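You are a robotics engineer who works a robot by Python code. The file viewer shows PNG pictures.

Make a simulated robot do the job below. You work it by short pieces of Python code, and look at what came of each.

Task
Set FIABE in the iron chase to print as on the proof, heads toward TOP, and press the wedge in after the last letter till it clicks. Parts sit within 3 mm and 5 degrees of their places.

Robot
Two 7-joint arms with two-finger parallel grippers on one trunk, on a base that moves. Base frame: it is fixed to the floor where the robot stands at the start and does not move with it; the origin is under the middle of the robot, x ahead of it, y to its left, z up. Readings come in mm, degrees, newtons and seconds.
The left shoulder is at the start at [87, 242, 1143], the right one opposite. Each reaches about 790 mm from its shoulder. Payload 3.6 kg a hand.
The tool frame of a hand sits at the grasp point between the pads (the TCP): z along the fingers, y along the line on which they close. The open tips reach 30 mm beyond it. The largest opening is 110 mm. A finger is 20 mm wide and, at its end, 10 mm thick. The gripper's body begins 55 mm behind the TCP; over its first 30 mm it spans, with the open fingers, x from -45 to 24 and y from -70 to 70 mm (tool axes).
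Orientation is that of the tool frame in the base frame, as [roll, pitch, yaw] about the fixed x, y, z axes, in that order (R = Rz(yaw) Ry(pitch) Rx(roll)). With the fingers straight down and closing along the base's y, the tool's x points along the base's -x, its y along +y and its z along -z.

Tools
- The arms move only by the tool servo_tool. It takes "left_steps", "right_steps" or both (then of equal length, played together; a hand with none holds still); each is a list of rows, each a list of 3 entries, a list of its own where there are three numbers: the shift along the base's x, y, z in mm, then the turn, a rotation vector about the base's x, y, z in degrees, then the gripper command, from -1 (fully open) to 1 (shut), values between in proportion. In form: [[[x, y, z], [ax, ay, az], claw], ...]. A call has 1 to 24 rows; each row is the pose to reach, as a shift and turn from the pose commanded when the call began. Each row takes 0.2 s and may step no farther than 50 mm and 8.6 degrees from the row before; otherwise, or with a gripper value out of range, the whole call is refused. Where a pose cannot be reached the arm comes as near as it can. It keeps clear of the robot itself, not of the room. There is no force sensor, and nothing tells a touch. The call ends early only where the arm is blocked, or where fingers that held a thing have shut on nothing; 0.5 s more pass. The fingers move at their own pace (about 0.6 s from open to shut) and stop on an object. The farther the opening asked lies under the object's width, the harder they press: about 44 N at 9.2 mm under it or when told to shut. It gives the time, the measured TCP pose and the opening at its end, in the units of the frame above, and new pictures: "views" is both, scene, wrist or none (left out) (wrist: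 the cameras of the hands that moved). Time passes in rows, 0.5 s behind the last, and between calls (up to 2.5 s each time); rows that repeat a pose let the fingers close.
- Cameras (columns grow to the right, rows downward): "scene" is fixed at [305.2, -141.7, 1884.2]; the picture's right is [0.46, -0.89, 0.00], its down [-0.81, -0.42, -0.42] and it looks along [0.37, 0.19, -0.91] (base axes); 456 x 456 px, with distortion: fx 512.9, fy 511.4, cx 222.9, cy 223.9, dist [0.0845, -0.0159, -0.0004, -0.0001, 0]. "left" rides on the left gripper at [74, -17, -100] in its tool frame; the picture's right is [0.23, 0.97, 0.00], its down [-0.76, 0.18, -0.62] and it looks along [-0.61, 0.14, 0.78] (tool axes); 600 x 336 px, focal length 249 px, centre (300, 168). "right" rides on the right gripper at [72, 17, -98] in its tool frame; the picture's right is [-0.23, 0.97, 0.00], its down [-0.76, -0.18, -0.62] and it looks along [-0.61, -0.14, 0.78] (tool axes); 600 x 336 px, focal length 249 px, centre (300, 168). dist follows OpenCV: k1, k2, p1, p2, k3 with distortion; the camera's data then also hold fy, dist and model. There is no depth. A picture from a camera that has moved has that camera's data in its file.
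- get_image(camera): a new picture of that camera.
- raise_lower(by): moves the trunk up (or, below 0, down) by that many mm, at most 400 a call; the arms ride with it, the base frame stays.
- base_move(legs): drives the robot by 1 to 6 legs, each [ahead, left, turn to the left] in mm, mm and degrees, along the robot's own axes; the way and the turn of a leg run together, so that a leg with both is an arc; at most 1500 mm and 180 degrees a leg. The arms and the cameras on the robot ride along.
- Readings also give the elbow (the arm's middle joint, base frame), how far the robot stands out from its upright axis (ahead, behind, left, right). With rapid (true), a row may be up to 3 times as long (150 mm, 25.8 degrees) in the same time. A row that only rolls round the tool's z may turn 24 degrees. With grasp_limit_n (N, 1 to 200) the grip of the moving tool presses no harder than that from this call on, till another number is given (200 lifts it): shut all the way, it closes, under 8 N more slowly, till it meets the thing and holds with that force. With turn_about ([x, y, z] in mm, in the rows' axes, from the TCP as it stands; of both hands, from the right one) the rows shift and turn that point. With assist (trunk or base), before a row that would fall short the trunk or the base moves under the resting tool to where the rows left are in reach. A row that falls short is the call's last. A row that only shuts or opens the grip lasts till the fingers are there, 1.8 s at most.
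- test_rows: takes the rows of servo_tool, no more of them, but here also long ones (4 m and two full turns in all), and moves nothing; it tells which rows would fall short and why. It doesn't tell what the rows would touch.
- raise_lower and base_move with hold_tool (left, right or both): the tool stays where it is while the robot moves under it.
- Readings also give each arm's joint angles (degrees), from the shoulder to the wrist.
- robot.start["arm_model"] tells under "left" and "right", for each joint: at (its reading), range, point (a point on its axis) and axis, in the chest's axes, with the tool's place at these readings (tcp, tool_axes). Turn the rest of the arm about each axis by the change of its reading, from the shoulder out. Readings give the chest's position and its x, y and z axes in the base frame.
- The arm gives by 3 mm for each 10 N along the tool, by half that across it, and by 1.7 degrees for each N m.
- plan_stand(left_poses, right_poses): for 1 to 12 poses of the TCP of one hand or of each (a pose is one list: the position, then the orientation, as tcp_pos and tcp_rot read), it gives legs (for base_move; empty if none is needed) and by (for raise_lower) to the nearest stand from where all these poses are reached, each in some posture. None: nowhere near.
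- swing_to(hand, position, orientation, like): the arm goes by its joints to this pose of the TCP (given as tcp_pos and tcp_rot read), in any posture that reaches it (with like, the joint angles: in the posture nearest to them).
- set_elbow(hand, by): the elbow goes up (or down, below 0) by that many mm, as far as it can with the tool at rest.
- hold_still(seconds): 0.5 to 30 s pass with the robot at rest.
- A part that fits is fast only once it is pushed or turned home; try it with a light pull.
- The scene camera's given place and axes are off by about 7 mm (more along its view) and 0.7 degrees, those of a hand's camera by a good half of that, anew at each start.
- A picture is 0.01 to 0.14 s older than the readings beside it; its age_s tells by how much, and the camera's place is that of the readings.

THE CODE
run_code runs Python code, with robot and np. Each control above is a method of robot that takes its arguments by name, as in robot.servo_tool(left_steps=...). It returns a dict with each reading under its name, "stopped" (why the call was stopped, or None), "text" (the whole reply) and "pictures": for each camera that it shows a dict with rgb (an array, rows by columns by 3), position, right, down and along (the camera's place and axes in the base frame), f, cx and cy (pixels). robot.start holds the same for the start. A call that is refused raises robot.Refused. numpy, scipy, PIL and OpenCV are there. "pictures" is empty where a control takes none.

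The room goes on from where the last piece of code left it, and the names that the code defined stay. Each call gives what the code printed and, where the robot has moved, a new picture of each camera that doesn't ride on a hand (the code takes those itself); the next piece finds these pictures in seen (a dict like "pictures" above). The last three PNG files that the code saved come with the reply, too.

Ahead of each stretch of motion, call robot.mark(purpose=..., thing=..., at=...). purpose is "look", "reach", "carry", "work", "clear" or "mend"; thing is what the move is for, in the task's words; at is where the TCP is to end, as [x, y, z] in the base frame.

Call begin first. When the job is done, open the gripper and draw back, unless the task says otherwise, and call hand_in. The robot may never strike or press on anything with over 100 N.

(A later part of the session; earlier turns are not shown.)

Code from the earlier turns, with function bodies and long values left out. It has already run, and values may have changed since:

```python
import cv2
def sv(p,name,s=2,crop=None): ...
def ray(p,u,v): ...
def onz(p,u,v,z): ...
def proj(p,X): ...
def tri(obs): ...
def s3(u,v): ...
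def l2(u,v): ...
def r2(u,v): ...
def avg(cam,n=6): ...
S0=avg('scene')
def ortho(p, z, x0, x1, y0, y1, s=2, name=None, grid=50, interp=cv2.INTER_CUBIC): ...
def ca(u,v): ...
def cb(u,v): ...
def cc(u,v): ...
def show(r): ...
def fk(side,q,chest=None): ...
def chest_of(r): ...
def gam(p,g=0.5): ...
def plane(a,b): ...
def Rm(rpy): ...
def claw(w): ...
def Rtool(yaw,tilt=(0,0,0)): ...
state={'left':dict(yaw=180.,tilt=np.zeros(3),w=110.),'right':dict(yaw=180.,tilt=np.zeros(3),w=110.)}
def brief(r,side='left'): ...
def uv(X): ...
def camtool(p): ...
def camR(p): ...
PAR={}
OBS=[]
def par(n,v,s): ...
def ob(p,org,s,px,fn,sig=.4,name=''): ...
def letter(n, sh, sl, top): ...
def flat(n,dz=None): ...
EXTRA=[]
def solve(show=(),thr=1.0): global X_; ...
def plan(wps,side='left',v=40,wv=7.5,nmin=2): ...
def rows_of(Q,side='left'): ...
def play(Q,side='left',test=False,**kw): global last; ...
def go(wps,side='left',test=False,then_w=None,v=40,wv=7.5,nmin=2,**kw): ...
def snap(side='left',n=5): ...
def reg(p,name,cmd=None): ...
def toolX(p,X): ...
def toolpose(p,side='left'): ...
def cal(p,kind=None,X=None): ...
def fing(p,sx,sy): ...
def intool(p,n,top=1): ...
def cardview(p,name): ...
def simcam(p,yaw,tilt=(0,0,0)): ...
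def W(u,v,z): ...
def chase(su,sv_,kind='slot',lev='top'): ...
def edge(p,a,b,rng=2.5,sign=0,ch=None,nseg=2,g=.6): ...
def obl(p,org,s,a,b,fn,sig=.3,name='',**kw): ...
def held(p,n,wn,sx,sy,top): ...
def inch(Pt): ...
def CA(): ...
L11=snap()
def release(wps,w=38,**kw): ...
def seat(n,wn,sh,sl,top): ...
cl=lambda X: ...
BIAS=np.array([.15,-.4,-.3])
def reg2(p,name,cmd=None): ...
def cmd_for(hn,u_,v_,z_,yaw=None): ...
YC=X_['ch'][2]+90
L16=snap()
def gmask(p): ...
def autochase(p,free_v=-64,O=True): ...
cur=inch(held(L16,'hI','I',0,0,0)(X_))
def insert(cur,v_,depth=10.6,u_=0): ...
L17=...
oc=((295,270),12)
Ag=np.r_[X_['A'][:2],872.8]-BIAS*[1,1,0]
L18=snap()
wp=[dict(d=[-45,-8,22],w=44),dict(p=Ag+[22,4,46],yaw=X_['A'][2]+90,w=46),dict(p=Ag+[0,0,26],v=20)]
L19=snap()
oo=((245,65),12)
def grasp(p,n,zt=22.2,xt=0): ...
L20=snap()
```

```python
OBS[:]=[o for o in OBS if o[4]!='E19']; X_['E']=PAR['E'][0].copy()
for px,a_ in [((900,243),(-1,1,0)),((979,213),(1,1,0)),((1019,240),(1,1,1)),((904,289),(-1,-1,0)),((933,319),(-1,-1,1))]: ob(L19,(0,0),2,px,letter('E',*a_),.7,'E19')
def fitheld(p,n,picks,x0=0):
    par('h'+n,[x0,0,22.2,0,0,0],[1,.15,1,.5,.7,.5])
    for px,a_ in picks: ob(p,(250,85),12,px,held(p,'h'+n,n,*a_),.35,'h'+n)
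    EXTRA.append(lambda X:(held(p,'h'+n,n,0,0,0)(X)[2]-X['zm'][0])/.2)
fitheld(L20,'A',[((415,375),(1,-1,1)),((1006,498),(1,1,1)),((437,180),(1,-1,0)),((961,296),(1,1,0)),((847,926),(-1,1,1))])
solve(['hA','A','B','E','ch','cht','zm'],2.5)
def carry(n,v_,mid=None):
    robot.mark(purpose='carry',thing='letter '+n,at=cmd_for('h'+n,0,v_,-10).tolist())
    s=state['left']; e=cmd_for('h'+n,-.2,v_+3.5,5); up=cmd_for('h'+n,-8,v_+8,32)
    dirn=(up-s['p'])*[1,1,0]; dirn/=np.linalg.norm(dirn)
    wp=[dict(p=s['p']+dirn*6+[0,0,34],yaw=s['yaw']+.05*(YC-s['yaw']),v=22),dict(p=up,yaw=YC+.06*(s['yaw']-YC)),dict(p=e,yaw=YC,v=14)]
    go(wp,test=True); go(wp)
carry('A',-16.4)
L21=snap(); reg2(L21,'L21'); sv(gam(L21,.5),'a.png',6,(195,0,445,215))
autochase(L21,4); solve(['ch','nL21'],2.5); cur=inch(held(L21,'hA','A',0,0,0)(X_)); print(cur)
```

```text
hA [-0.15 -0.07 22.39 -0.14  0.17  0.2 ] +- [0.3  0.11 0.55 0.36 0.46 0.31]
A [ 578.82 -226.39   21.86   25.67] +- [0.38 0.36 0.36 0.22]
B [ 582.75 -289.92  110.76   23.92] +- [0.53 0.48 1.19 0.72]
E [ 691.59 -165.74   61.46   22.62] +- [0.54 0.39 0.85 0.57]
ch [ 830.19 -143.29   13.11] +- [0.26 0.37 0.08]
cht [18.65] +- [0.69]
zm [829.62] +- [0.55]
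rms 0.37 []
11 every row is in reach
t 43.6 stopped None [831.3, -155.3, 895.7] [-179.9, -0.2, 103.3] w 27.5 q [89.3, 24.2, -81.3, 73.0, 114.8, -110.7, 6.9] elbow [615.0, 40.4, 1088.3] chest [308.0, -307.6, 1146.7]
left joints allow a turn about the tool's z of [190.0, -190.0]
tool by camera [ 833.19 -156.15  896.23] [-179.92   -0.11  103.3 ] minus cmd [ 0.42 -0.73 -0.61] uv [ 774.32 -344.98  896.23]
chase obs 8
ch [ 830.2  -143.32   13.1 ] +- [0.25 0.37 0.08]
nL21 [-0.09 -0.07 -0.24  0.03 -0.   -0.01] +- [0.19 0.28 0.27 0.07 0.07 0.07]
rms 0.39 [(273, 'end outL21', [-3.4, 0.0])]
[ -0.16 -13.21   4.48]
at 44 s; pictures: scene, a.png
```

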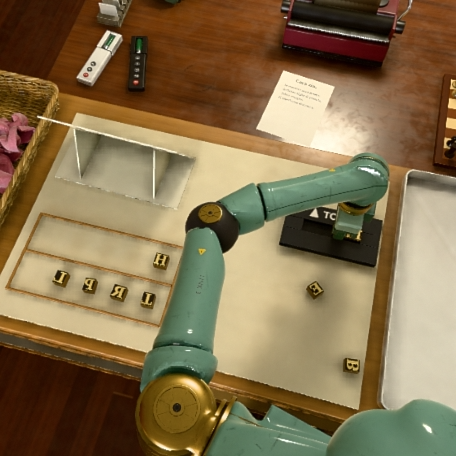

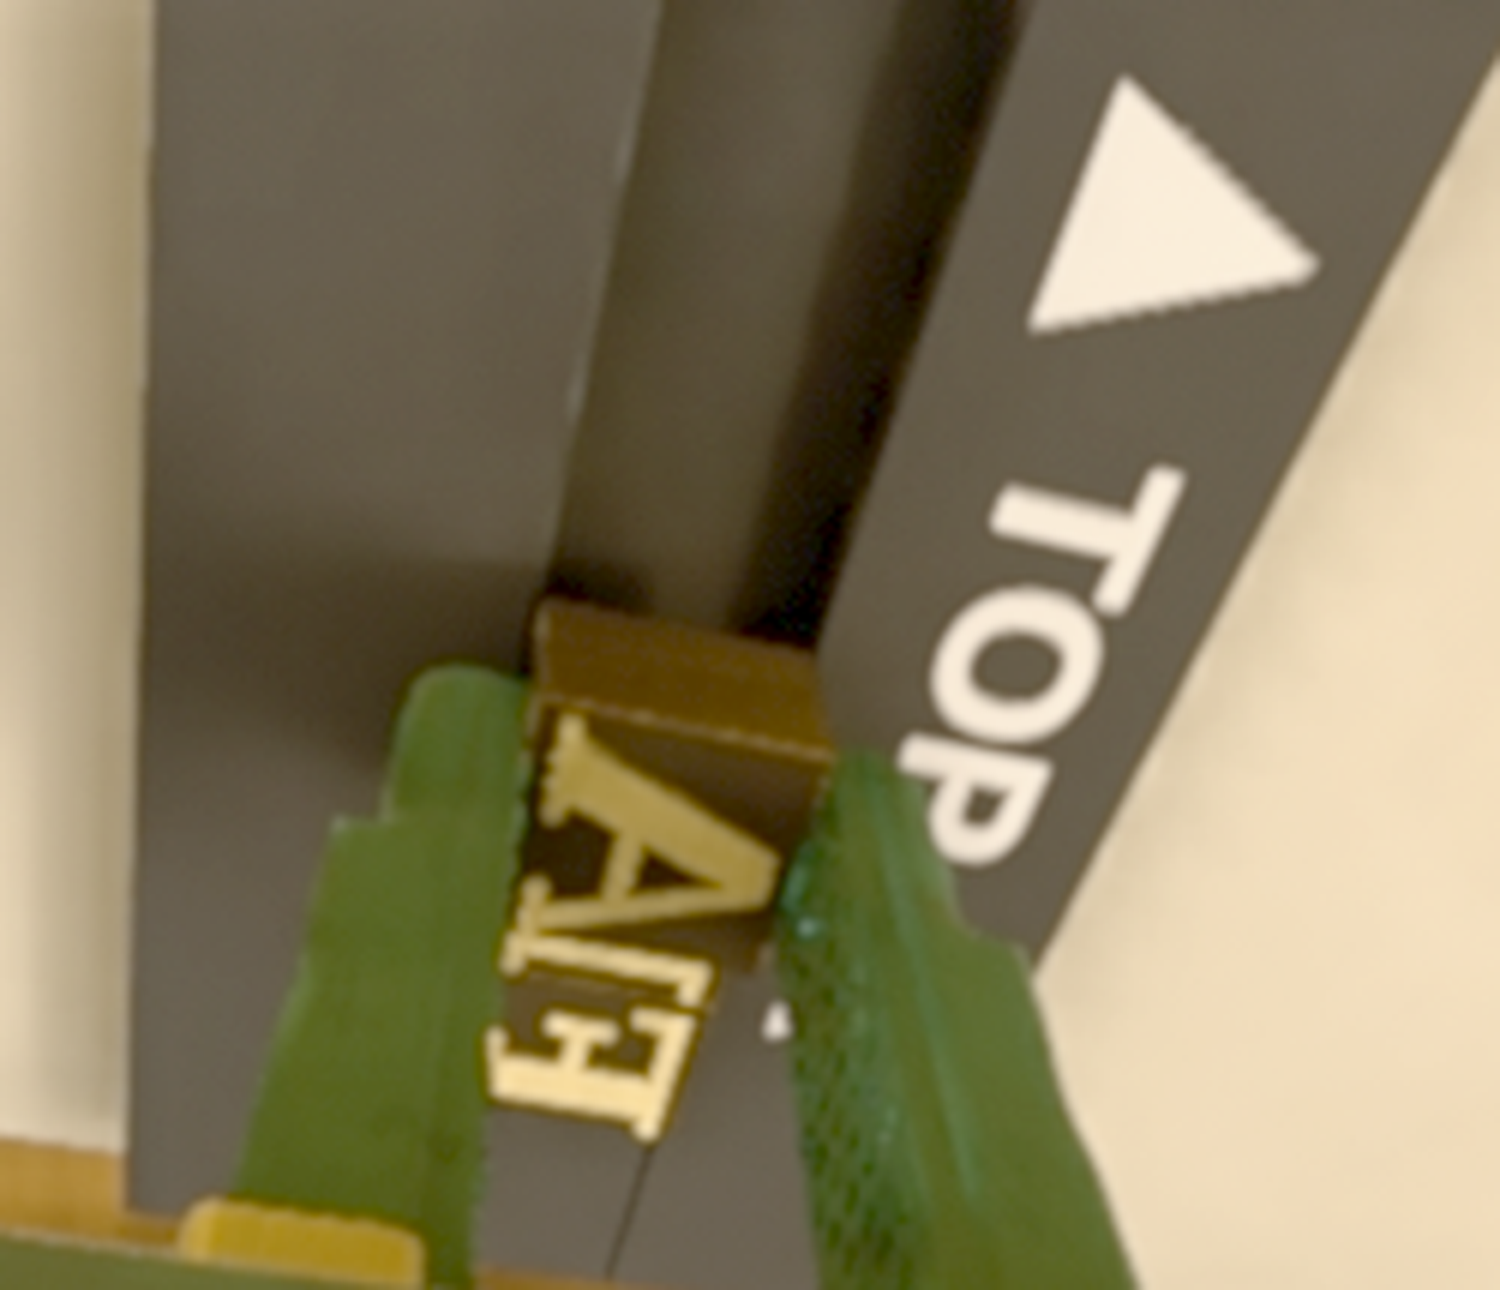

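```python
OBS[:]=[o for o in OBS if o[4]!='end outL21']
dF=inch(held(L11,'hF','F',0,0,0)(X_)); dI=inch(held(L17,'hI','I',0,0,0)(X_)); print(dF,dI)
insert(cur,dI[1]+(X_['I'][3]+X_['A'][3])/2-.5,depth=-dF[2]+.2,u_=-.2)
L22=snap(); reg2(L22,'L22'); sv(gam(L22,.5),'b.png',6,(185,0,455,225)); autochase(L22,0); OBS[:]=[o for o in OBS if o[4]!='end outL22']; solve(['ch','nL22'],2.5); dA=inch(held(L22,'hA','A',0,0,0)(X_)); print(dA)
```

```text
[  0.26 -53.41 -11.04] [  0.63 -36.11 -11.14]
t 44.8 stopped None [832.8, -157.1, 880.4] [-180.0, -0.3, 103.3] w 27.5 q [87.7, 23.4, -81.4, 71.7, 112.6, -109.1, 5.7] elbow [615.2, 31.1, 1077.6] chest [307.8, -307.2, 1146.8]
left joints allow a turn about the tool's z of [180.0, -190.0]
tool by camera [ 832.86 -157.84  880.69] [-179.88   -0.29  103.31] minus cmd [-0.78  1.47 -0.43] uv [ 773.61 -346.56  880.69]
chase obs 7
ch [ 830.08 -143.27   13.09] +- [0.24 0.37 0.08]
nL22 [ 0.93 -0.94 -0.07  0.01 -0.02  0.03] +- [0.18 0.25 0.23 0.07 0.07 0.07]
rms 0.36 []
[  0.01 -15.8  -11.07]
at 45 s; pictures: scene, b.png
```

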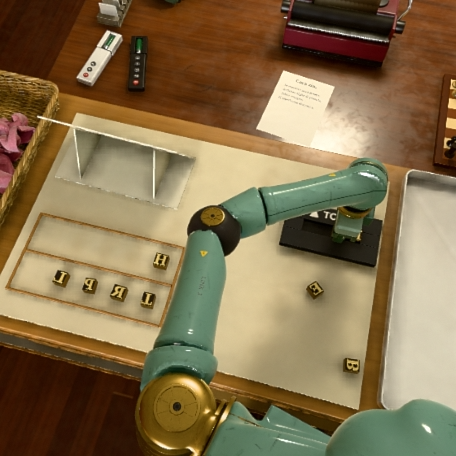

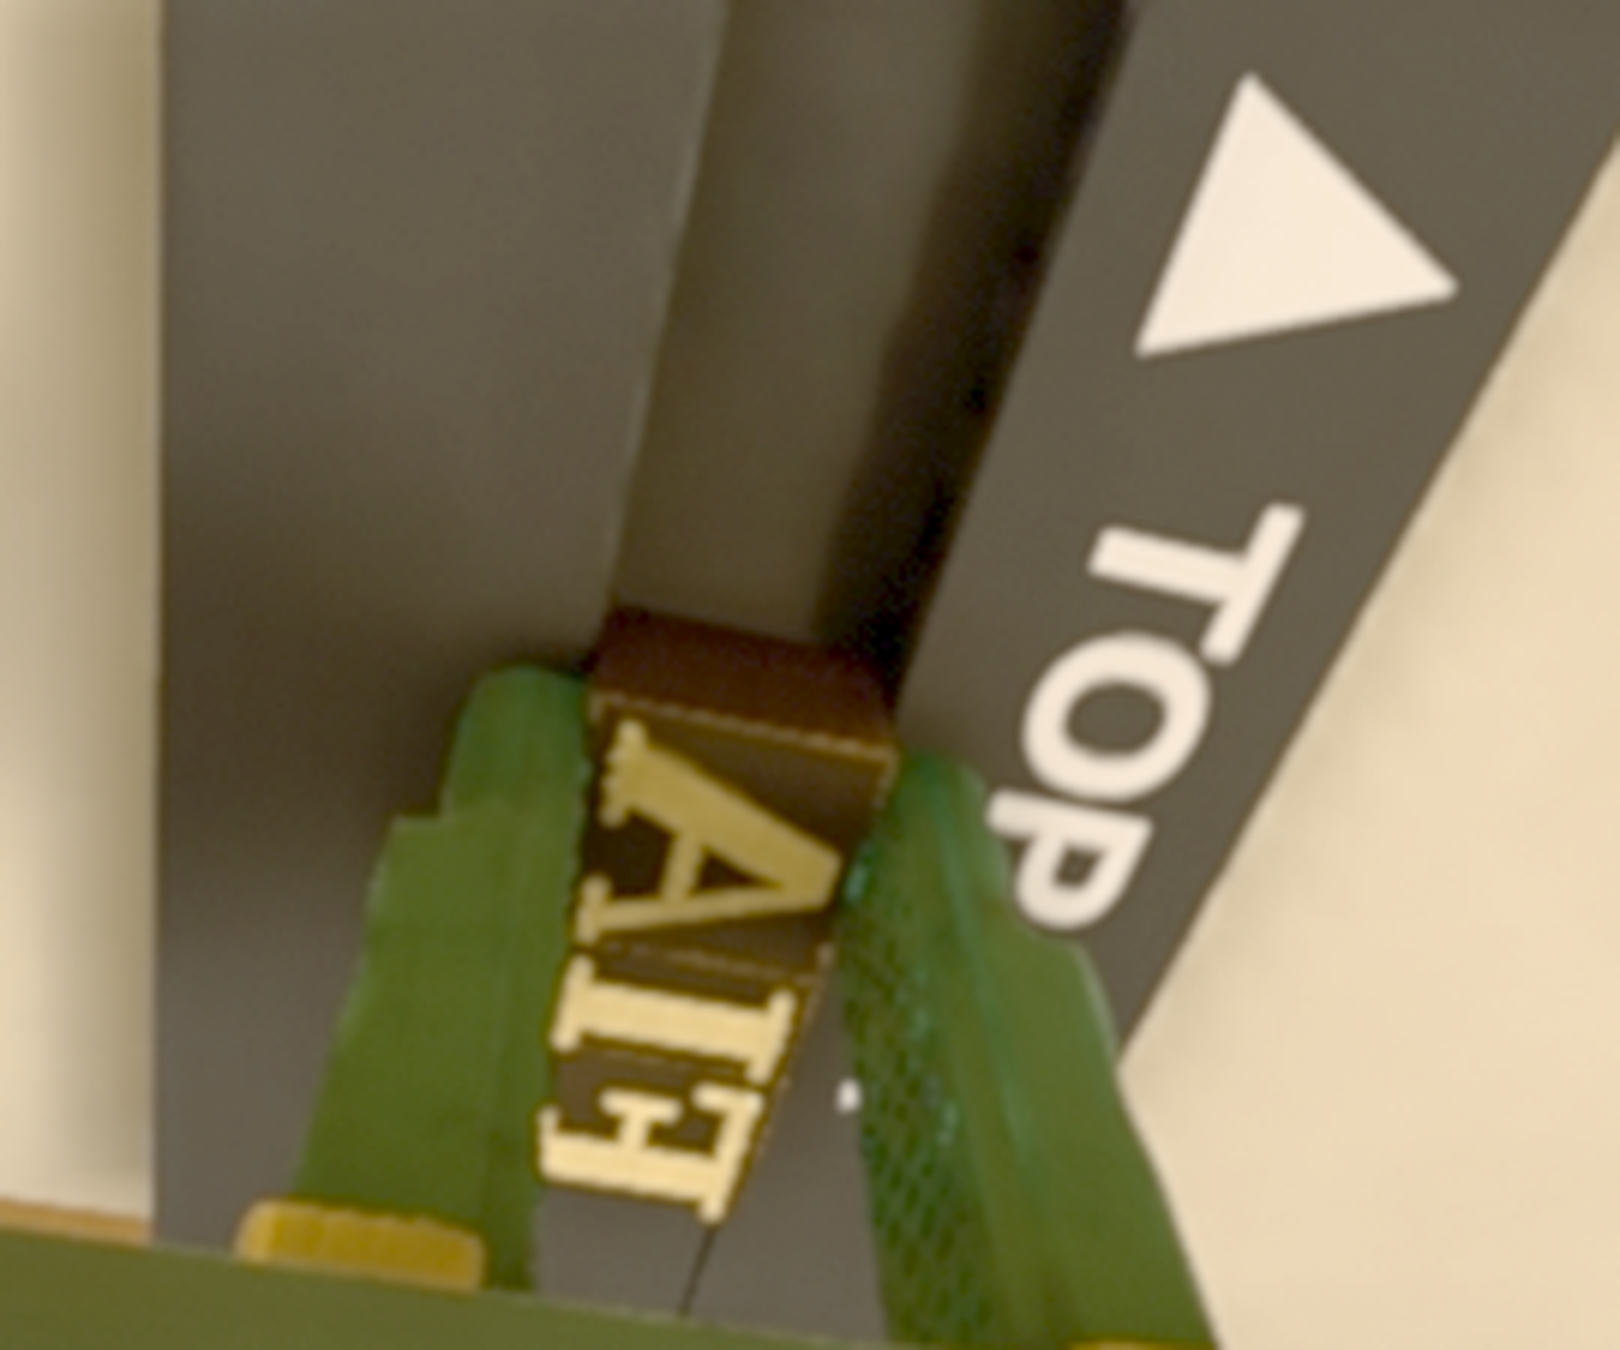

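```python
def next_letter(prev,n,yaw=None,name=None):
    yaw=X_[n][2]+90 if yaw is None else yaw
    g=np.r_[X_[n][:2],873]-BIAS*[1,1,0]; s=state['left']; dirn=(g-s['p'])*[1,1,0]; dirn/=np.linalg.norm(dirn)
    robot.mark(purpose='clear',thing='letter '+prev,at=(s['p']+[0,0,22]).tolist())
    release([dict(d=[0,0,22],v=15)])
    robot.mark(purpose='reach',thing=name or 'letter '+n,at=g.tolist())
    wp=[dict(p=(s['p']+g)/2*[1,1,0]+[0,0,925],yaw=(yaw+YC)/2,w=44),dict(p=g+[0,0,26],yaw=yaw,w=46)]
    go(wp,test=True); go(wp)
next_letter('A','B')
L23=snap(); reg2(L23,'L23'); sv(L23,'c.png',2); sv(gam(L23,.6),'b.png',12,(245,65,365,165))
```

```text
t 46.2 stopped None [833.5, -159.0, 903.0] [-180.0, -0.1, 102.9] w 38.4 q [90.1, 23.9, -81.2, 73.1, 115.6, -111.5, 7.4] elbow [621.0, 37.5, 1094.5] chest [307.9, -307.7, 1146.8]
left joints allow a turn about the tool's z of [190.0, -190.0]
15 every row is in reach
t 49.7 stopped None [581.4, -288.6, 898.4] [179.9, 0.0, -159.3] w 44.5 q [107.0, 14.0, -106.1, 121.8, 113.7, -88.7, 153.9] elbow [634.8, -16.8, 1164.3] chest [308.0, -307.7, 1146.1]
left joints allow a turn about the tool's z of [360.0, -20.0]
tool by camera [ 582.06 -289.21  898.24] [ 179.85   -0.   -159.22] minus cmd [-0.52  0.29 -0.76] uv [ 499.19 -416.23  898.24]
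at 50 s; pictures: scene, c.png, b.png
```

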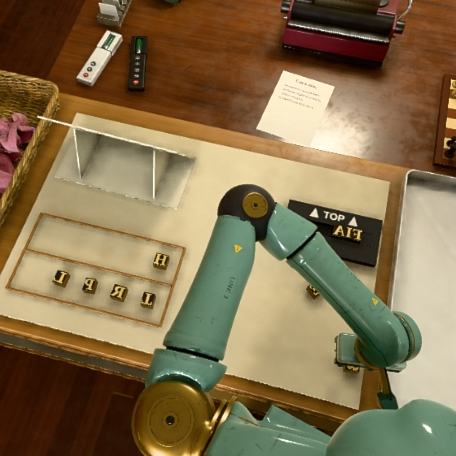

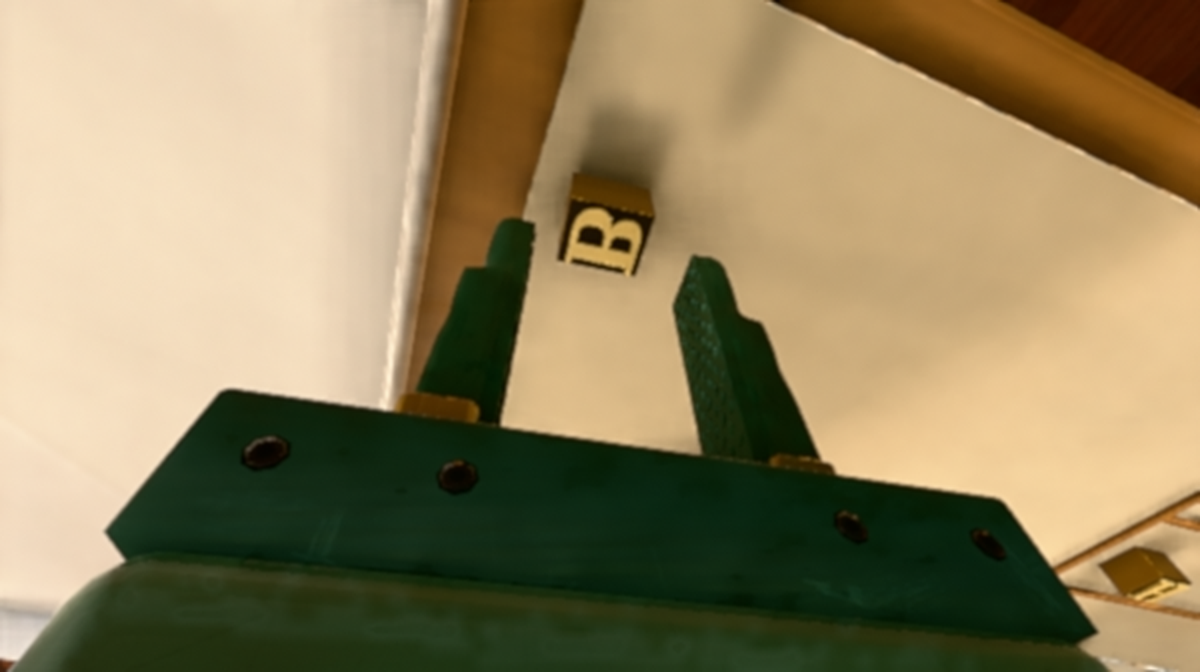

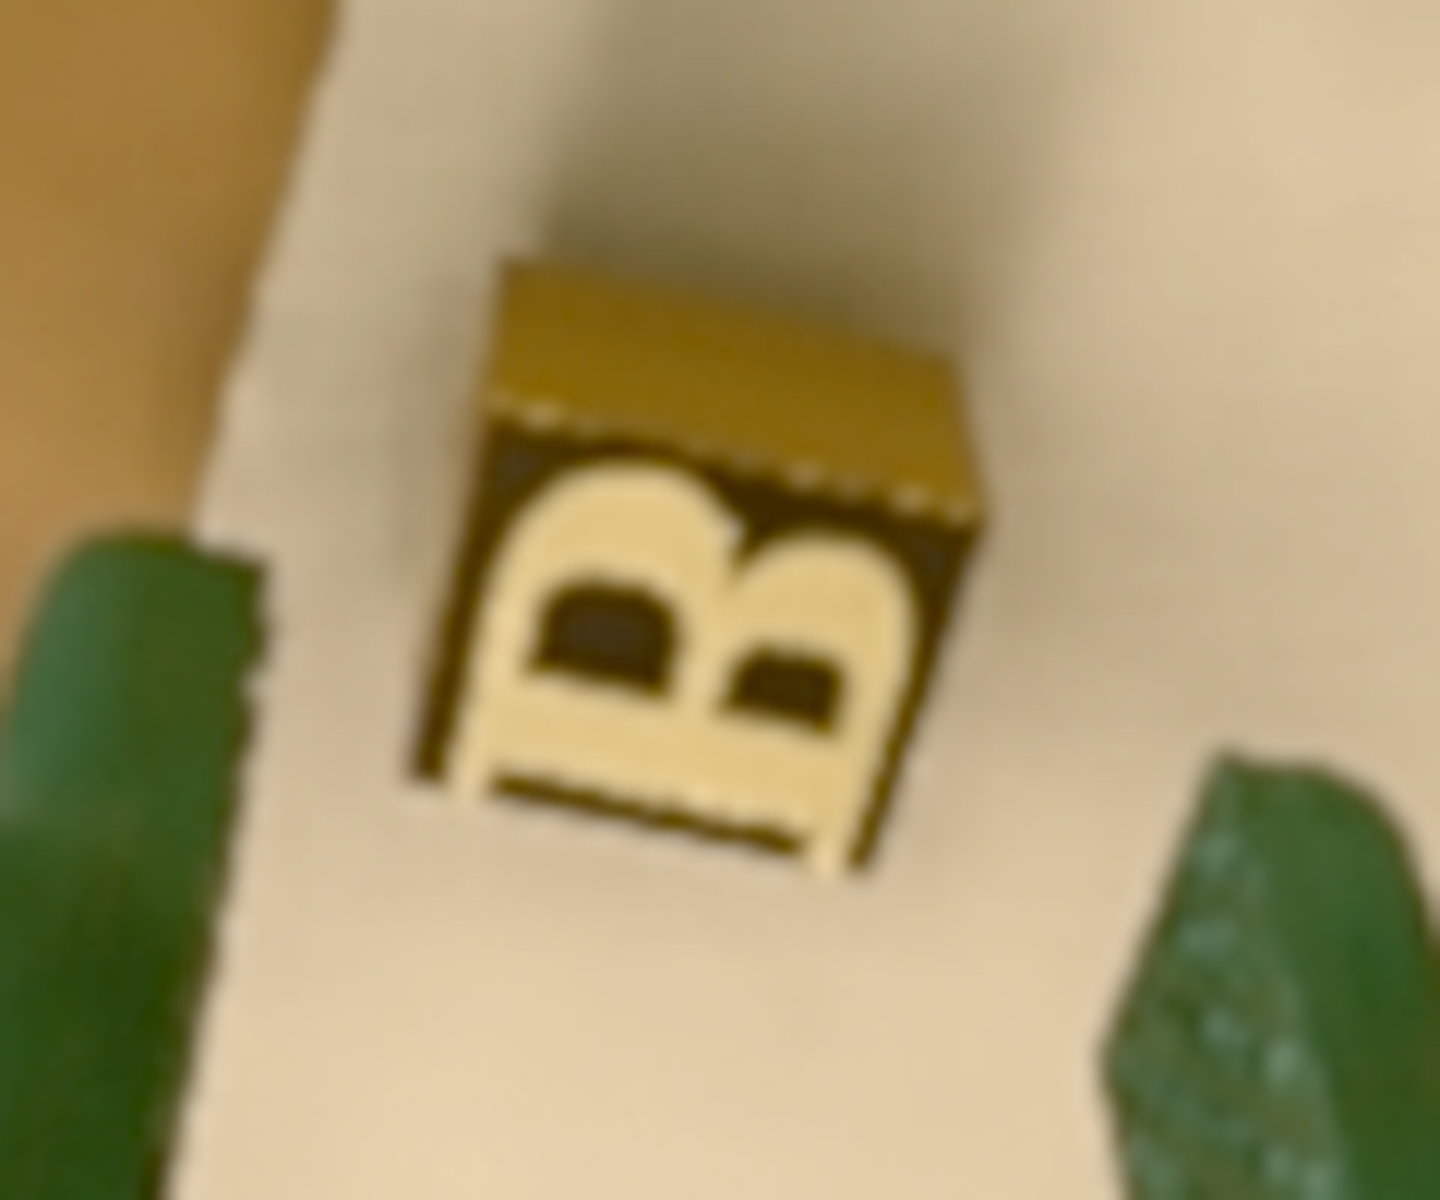

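```python
oo=((245,65),12)
for px,a_ in [((482,400),(-1,1,1)),((995,518),(1,1,1)),((871,880),(1,-1,1)),((402,784),(-1,-1,1)),((502,252),(-1,1,0)),((954,356),(1,1,0))]: ob(L23,*oo,px,letter('B',*a_),.4,'B23')
solve(['zm','B','nL23'],2.5); e=intool(L23,'B'); print(e)
if np.abs(e[:2]).max()<3:
    grasp(L23,'B')
    L24=snap(); reg2(L24,'L24'); sv(gam(L24,.6),'b.png',12,(250,85,370,175))
```

```text
zm [829.56] +- [0.53]
B [ 582.96 -290.06  110.01   23.16] +- [0.32 0.3  0.37 0.25]
nL23 [ 0.49 -0.43  0.38  0.    0.    0.  ] +- [0.29 0.3  0.32 0.07 0.07 0.07]
rms 0.36 []
[-0.24 -0.68 48.16]
d [  0.41  -0.43 -25.97]
t 51.5 stopped None [583.7, -290.0, 872.2] [179.7, -0.3, -160.2] w 27.4 q [103.5, 13.4, -108.2, 120.1, 109.4, -87.6, 152.4] elbow [637.7, -19.2, 1147.4] chest [308.1, -307.7, 1146.1]
left joints allow a turn about the tool's z of [350.0, -20.0]
tool by camera [ 583.95 -290.72  873.02] [ 179.69   -0.29 -160.13] minus cmd [ 0.95 -0.8  -0.02] uv [ 500.68 -418.14  873.02]
at 52 s; pictures: scene, b.png
```

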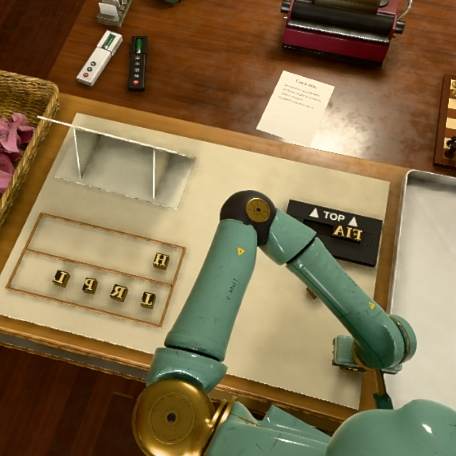

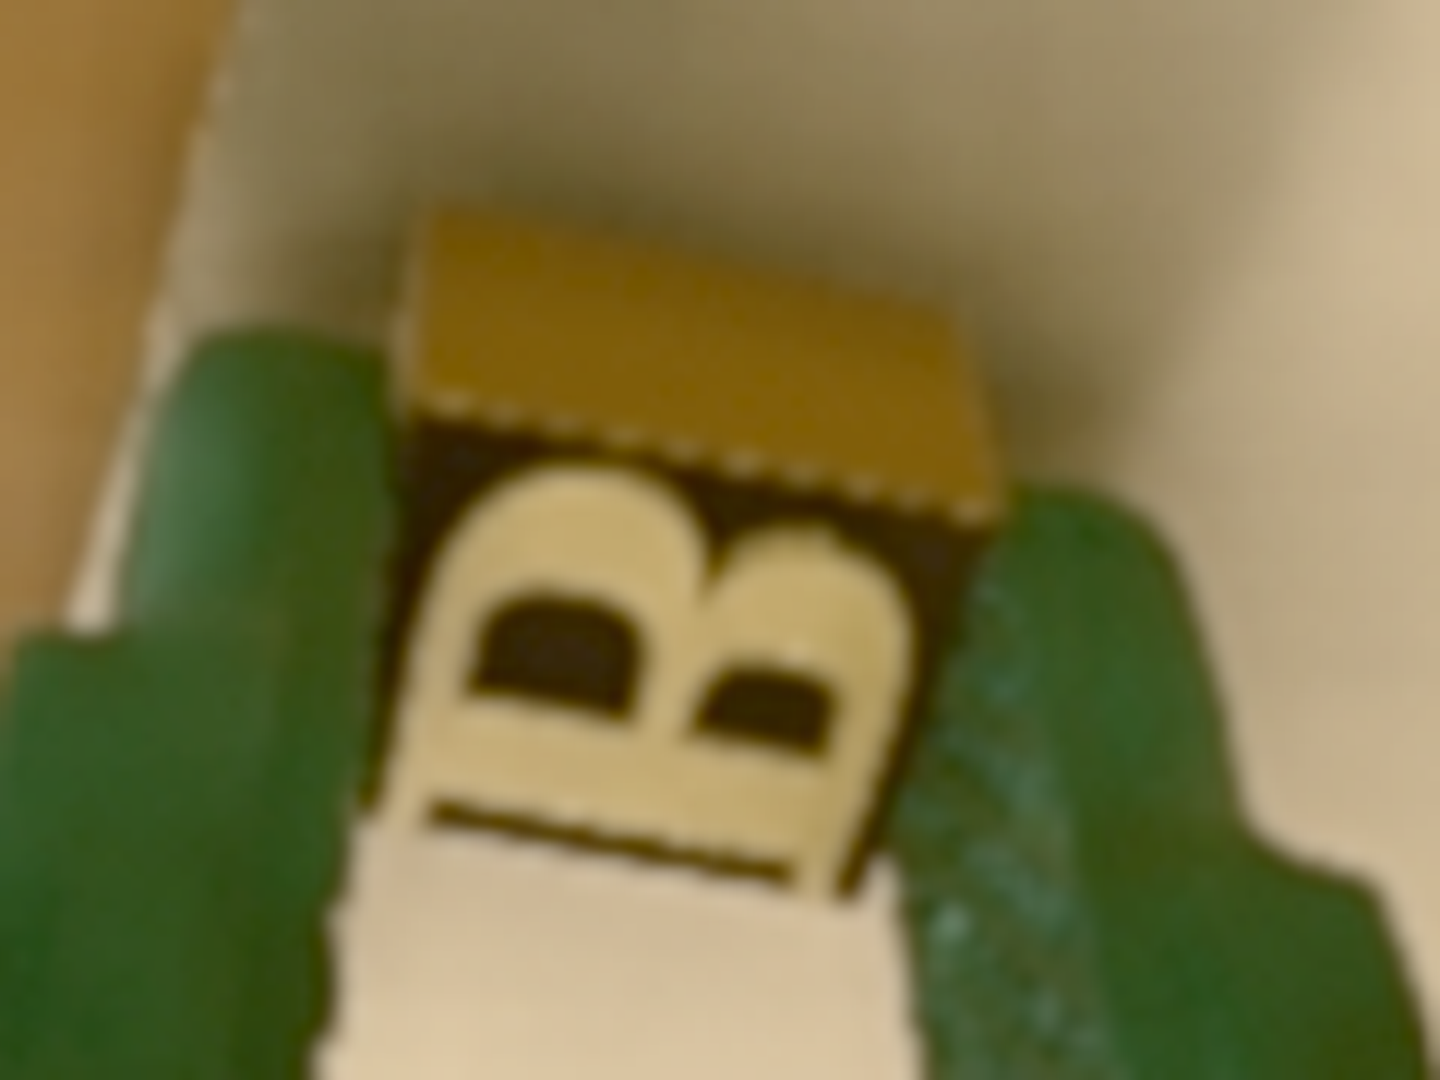

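```python
fitheld(L24,'B',[((412,400),(1,-1,1)),((1003,520),(1,1,1)),((428,198),(1,-1,0)),((954,314),(1,1,0)),((856,908),(-1,1,1))])
solve(['hB','B'],2.5)
vB=dA[1]+(X_['A'][3]+X_['B'][3])/2+.8; print(vB)
carry('B',vB)
L25=snap(); reg2(L25,'L25'); sv(gam(L25,.5),'a.png',6,(195,0,445,225))
autochase(L25,28); OBS[:]=[o for o in OBS if o[4]!='end outL25']; solve(['ch','nL25'],2.5); cur=inch(held(L25,'hB','B',0,0,0)(X_)); print(cur)
```

```text
hB [ 0.04 -0.04 22.21  0.13  0.31  0.24] +- [0.28 0.11 0.51 0.36 0.46 0.32]
B [ 582.97 -290.06  110.     23.12] +- [0.32 0.29 0.37 0.2 ]
rms 0.36 []
9.398466513923758
16 every row is in reach
t 55.2 stopped None [825.2, -130.1, 895.7] [-179.9, 0.0, 103.2] w 27.4 q [90.0, 28.9, -82.8, 76.8, 115.6, -109.2, 5.5] elbow [607.7, 61.6, 1094.7] chest [307.9, -307.6, 1146.6]
left joints allow a turn about the tool's z of [190.0, -190.0]
tool by camera [ 826.22 -131.03  897.3 ] [-179.89    0.03  103.25] minus cmd [-0.73 -0.53  0.44] uv [ 773.37 -318.94  897.3 ]
chase obs 5
ch [ 830.07 -143.29   13.1 ] +- [0.22 0.35 0.07]
nL25 [ 0.88  0.14 -0.67  0.   -0.01  0.  ] +- [0.19 0.34 0.24 0.07 0.07 0.07]
rms 0.36 []
[-0.24 12.88  5.04]
at 55 s; pictures: scene, a.png
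```

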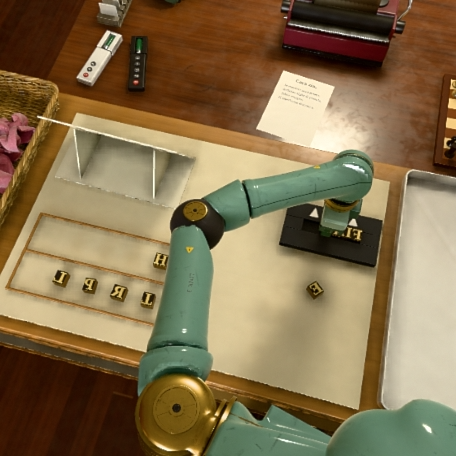

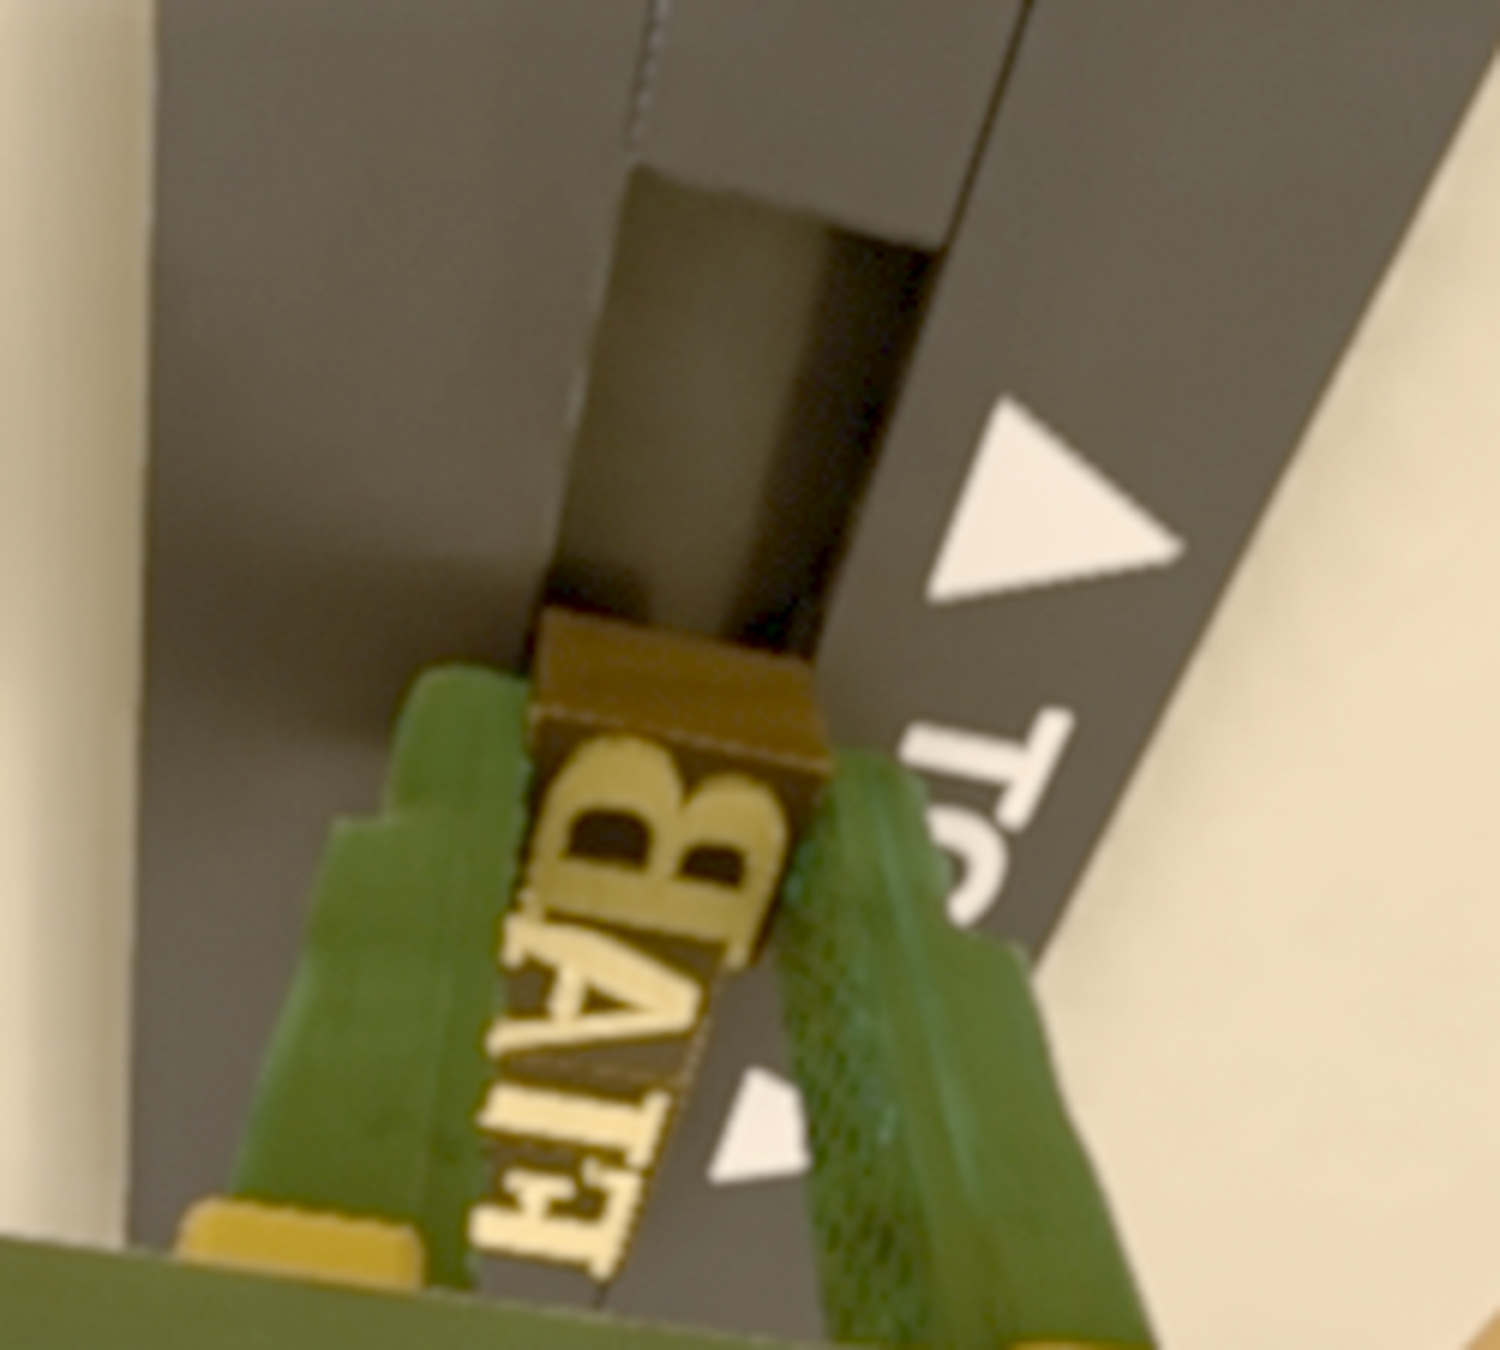

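```python
oo=((195,0),6)
obl(L25,*oo,(660,170),(925,246),chase([-1,1],[1,1]),.3,'left end')
for n_,px,p_,o_ in [('t4',(1003,388),L25,oo),('t5',(1194,548),L25,oo),('t6',(922,606),L25,oo),('t4',(1249,64),L22,((185,0),6)),('t5',(1468,291),L22,((185,0),6)),('t6',(1131,360),L22,((185,0),6)),('t4',(1123,66),L21,oo),('t5',(1329,268),L21,oo),('t6',(1024,336),L21,oo)]:
    if n_ not in PAR: par(n_,[850,-90],40)
    ob(p_,*o_,px,flat(n_,'cht'),.4,n_)
solve(['ch','slot','cho','nL25'],1.5); cur=inch(held(L25,'hB','B',0,0,0)(X_)); print(cur)
dA=inch(held(L22,'hA','A',0,0,0)(X_)); vB=dA[1]+(X_['A'][3]+X_['B'][3])/2+.8; print(dA,vB)
if abs(cur[0])<1.2 and 2<cur[1]-vB<5:
    insert(cur,vB-.8,depth=-dA[2]+.1,u_=-.2)
    L26=snap(); reg2(L26,'L26'); sv(gam(L26,.5),'b.png',6,(185,0,455,225))
```

```text
ch [ 830.13 -143.54   13.1 ] +- [0.2  0.29 0.07]
slot [14.95 64.24] +- [0.07 0.32]
cho [ 54.43 104.42] +- [0.17 0.3 ]
nL25 [ 0.8   0.5  -0.71  0.01 -0.01  0.01] +- [0.17 0.24 0.23 0.07 0.07 0.06]
rms 0.36 [(20, '', [-0.3, 2.2]), (183, 'seam', [-1.6, 0.0]), (188, 'slot corner', [-0.4, -1.6]), (190, 'sF', [-1.1, 1.9]), (191, 'sF', [0.0, -2.1]), (192, 'sF', [1.4, -1.7])]
[-0.24 13.56  5.17]
[ -0.01 -15.43 -10.96] 9.790768257490853
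t 56.5 stopped None [827.5, -132.6, 880.8] [-180.0, -0.2, 103.4] w 27.4 q [88.4, 27.7, -82.9, 75.3, 113.4, -107.7, 4.6] elbow [611.2, 57.7, 1082.9] chest [307.9, -307.2, 1146.6]
left joints allow a turn about the tool's z of [180.0, -190.0]
tool by camera [ 828.2  -133.7   880.41] [-179.98   -0.22  103.35] minus cmd [ 0.17  1.24 -0.23] uv [ 774.67 -322.    880.41]
at 57 s; pictures: scene, b.png
```

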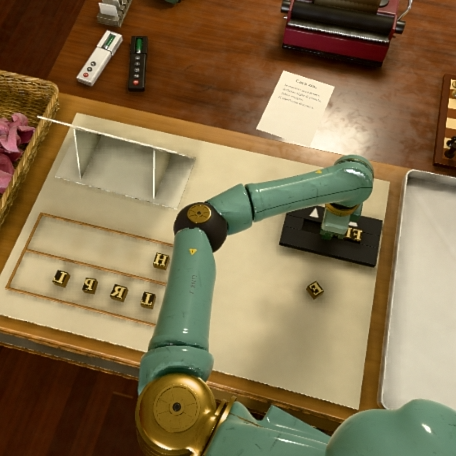

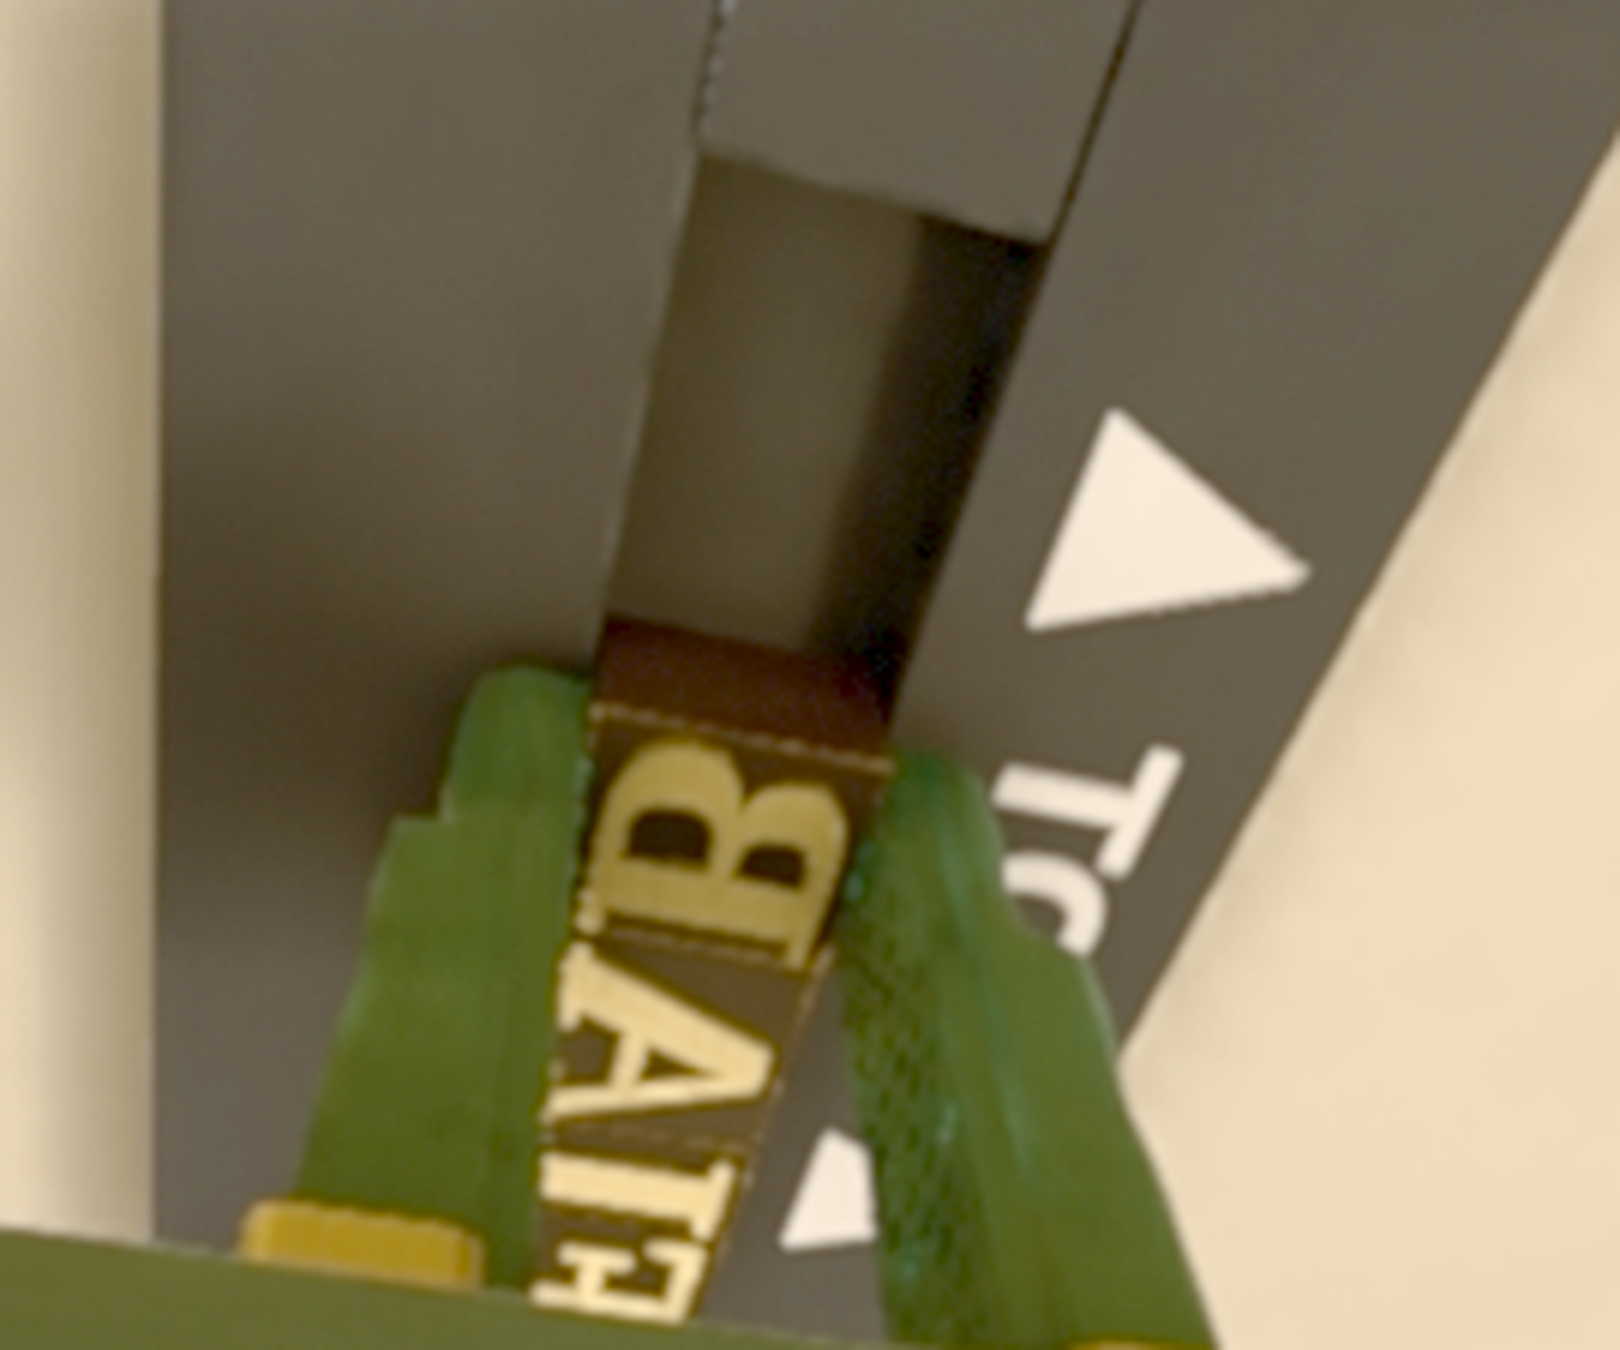

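```python
oo=((185,0),6)
autochase(L26,26); OBS[:]=[o for o in OBS if o[4]!='end outL26']
obl(L26,*oo,(720,152),(1030,241),chase([-1,1],[1,1]),.3,'left end')
for n_,px in [('t4',(1113,400)),('t5',(1320,575)),('t6',(1021,635))]: ob(L26,*oo,px,flat(n_,'cht'),.4,n_)
PAR['nL26'][1][:3]=.7; PAR['nL22'][1][:3]=.7; PAR['nL17'][1][:3]=.7
solve(['ch','slot','nL26'],2.5); dB=inch(held(L26,'hB','B',0,0,0)(X_)); print(dB)
next_letter('B','E')
L27=snap(); reg2(L27,'L27'); sv(L27,'c.png',2); sv(gam(L27,.6),'b.png',12,(245,65,365,165))
```

```text
chase obs 6
ch [ 830.17 -143.51   13.1 ] +- [0.22 0.29 0.07]
slot [14.97 64.23] +- [0.07 0.32]
nL26 [-0.04 -0.47  0.34  0.01 -0.01  0.  ] +- [0.18 0.24 0.26 0.07 0.07 0.06]
rms 0.35 []
[  0.06   9.9  -10.56]
t 57.9 stopped None [827.9, -134.5, 902.2] [-179.9, -0.4, 103.0] w 38.8 q [90.7, 28.0, -82.9, 76.3, 116.4, -110.1, 6.0] elbow [611.5, 58.3, 1098.6] chest [307.9, -307.7, 1146.6]
left joints allow a turn about the tool's z of [200.0, -190.0]
8 every row is in reach
t 60.2 stopped None [690.8, -164.6, 898.2] [-179.8, -0.2, 151.3] w 44.5 q [96.9, 37.9, -95.2, 113.0, 115.7, -101.5, 78.2] elbow [588.1, 104.7, 1118.6] chest [308.0, -306.6, 1145.0]
left joints allow a turn about the tool's z of [280.0, -100.0]
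tool by camera [ 690.58 -164.81  899.6 ] [-179.98    0.    151.33] minus cmd [-0.96  0.6   0.6 ] uv [ 633.58 -320.36  899.6 ]
at 60 s; pictures: scene, c.png, b.png
```

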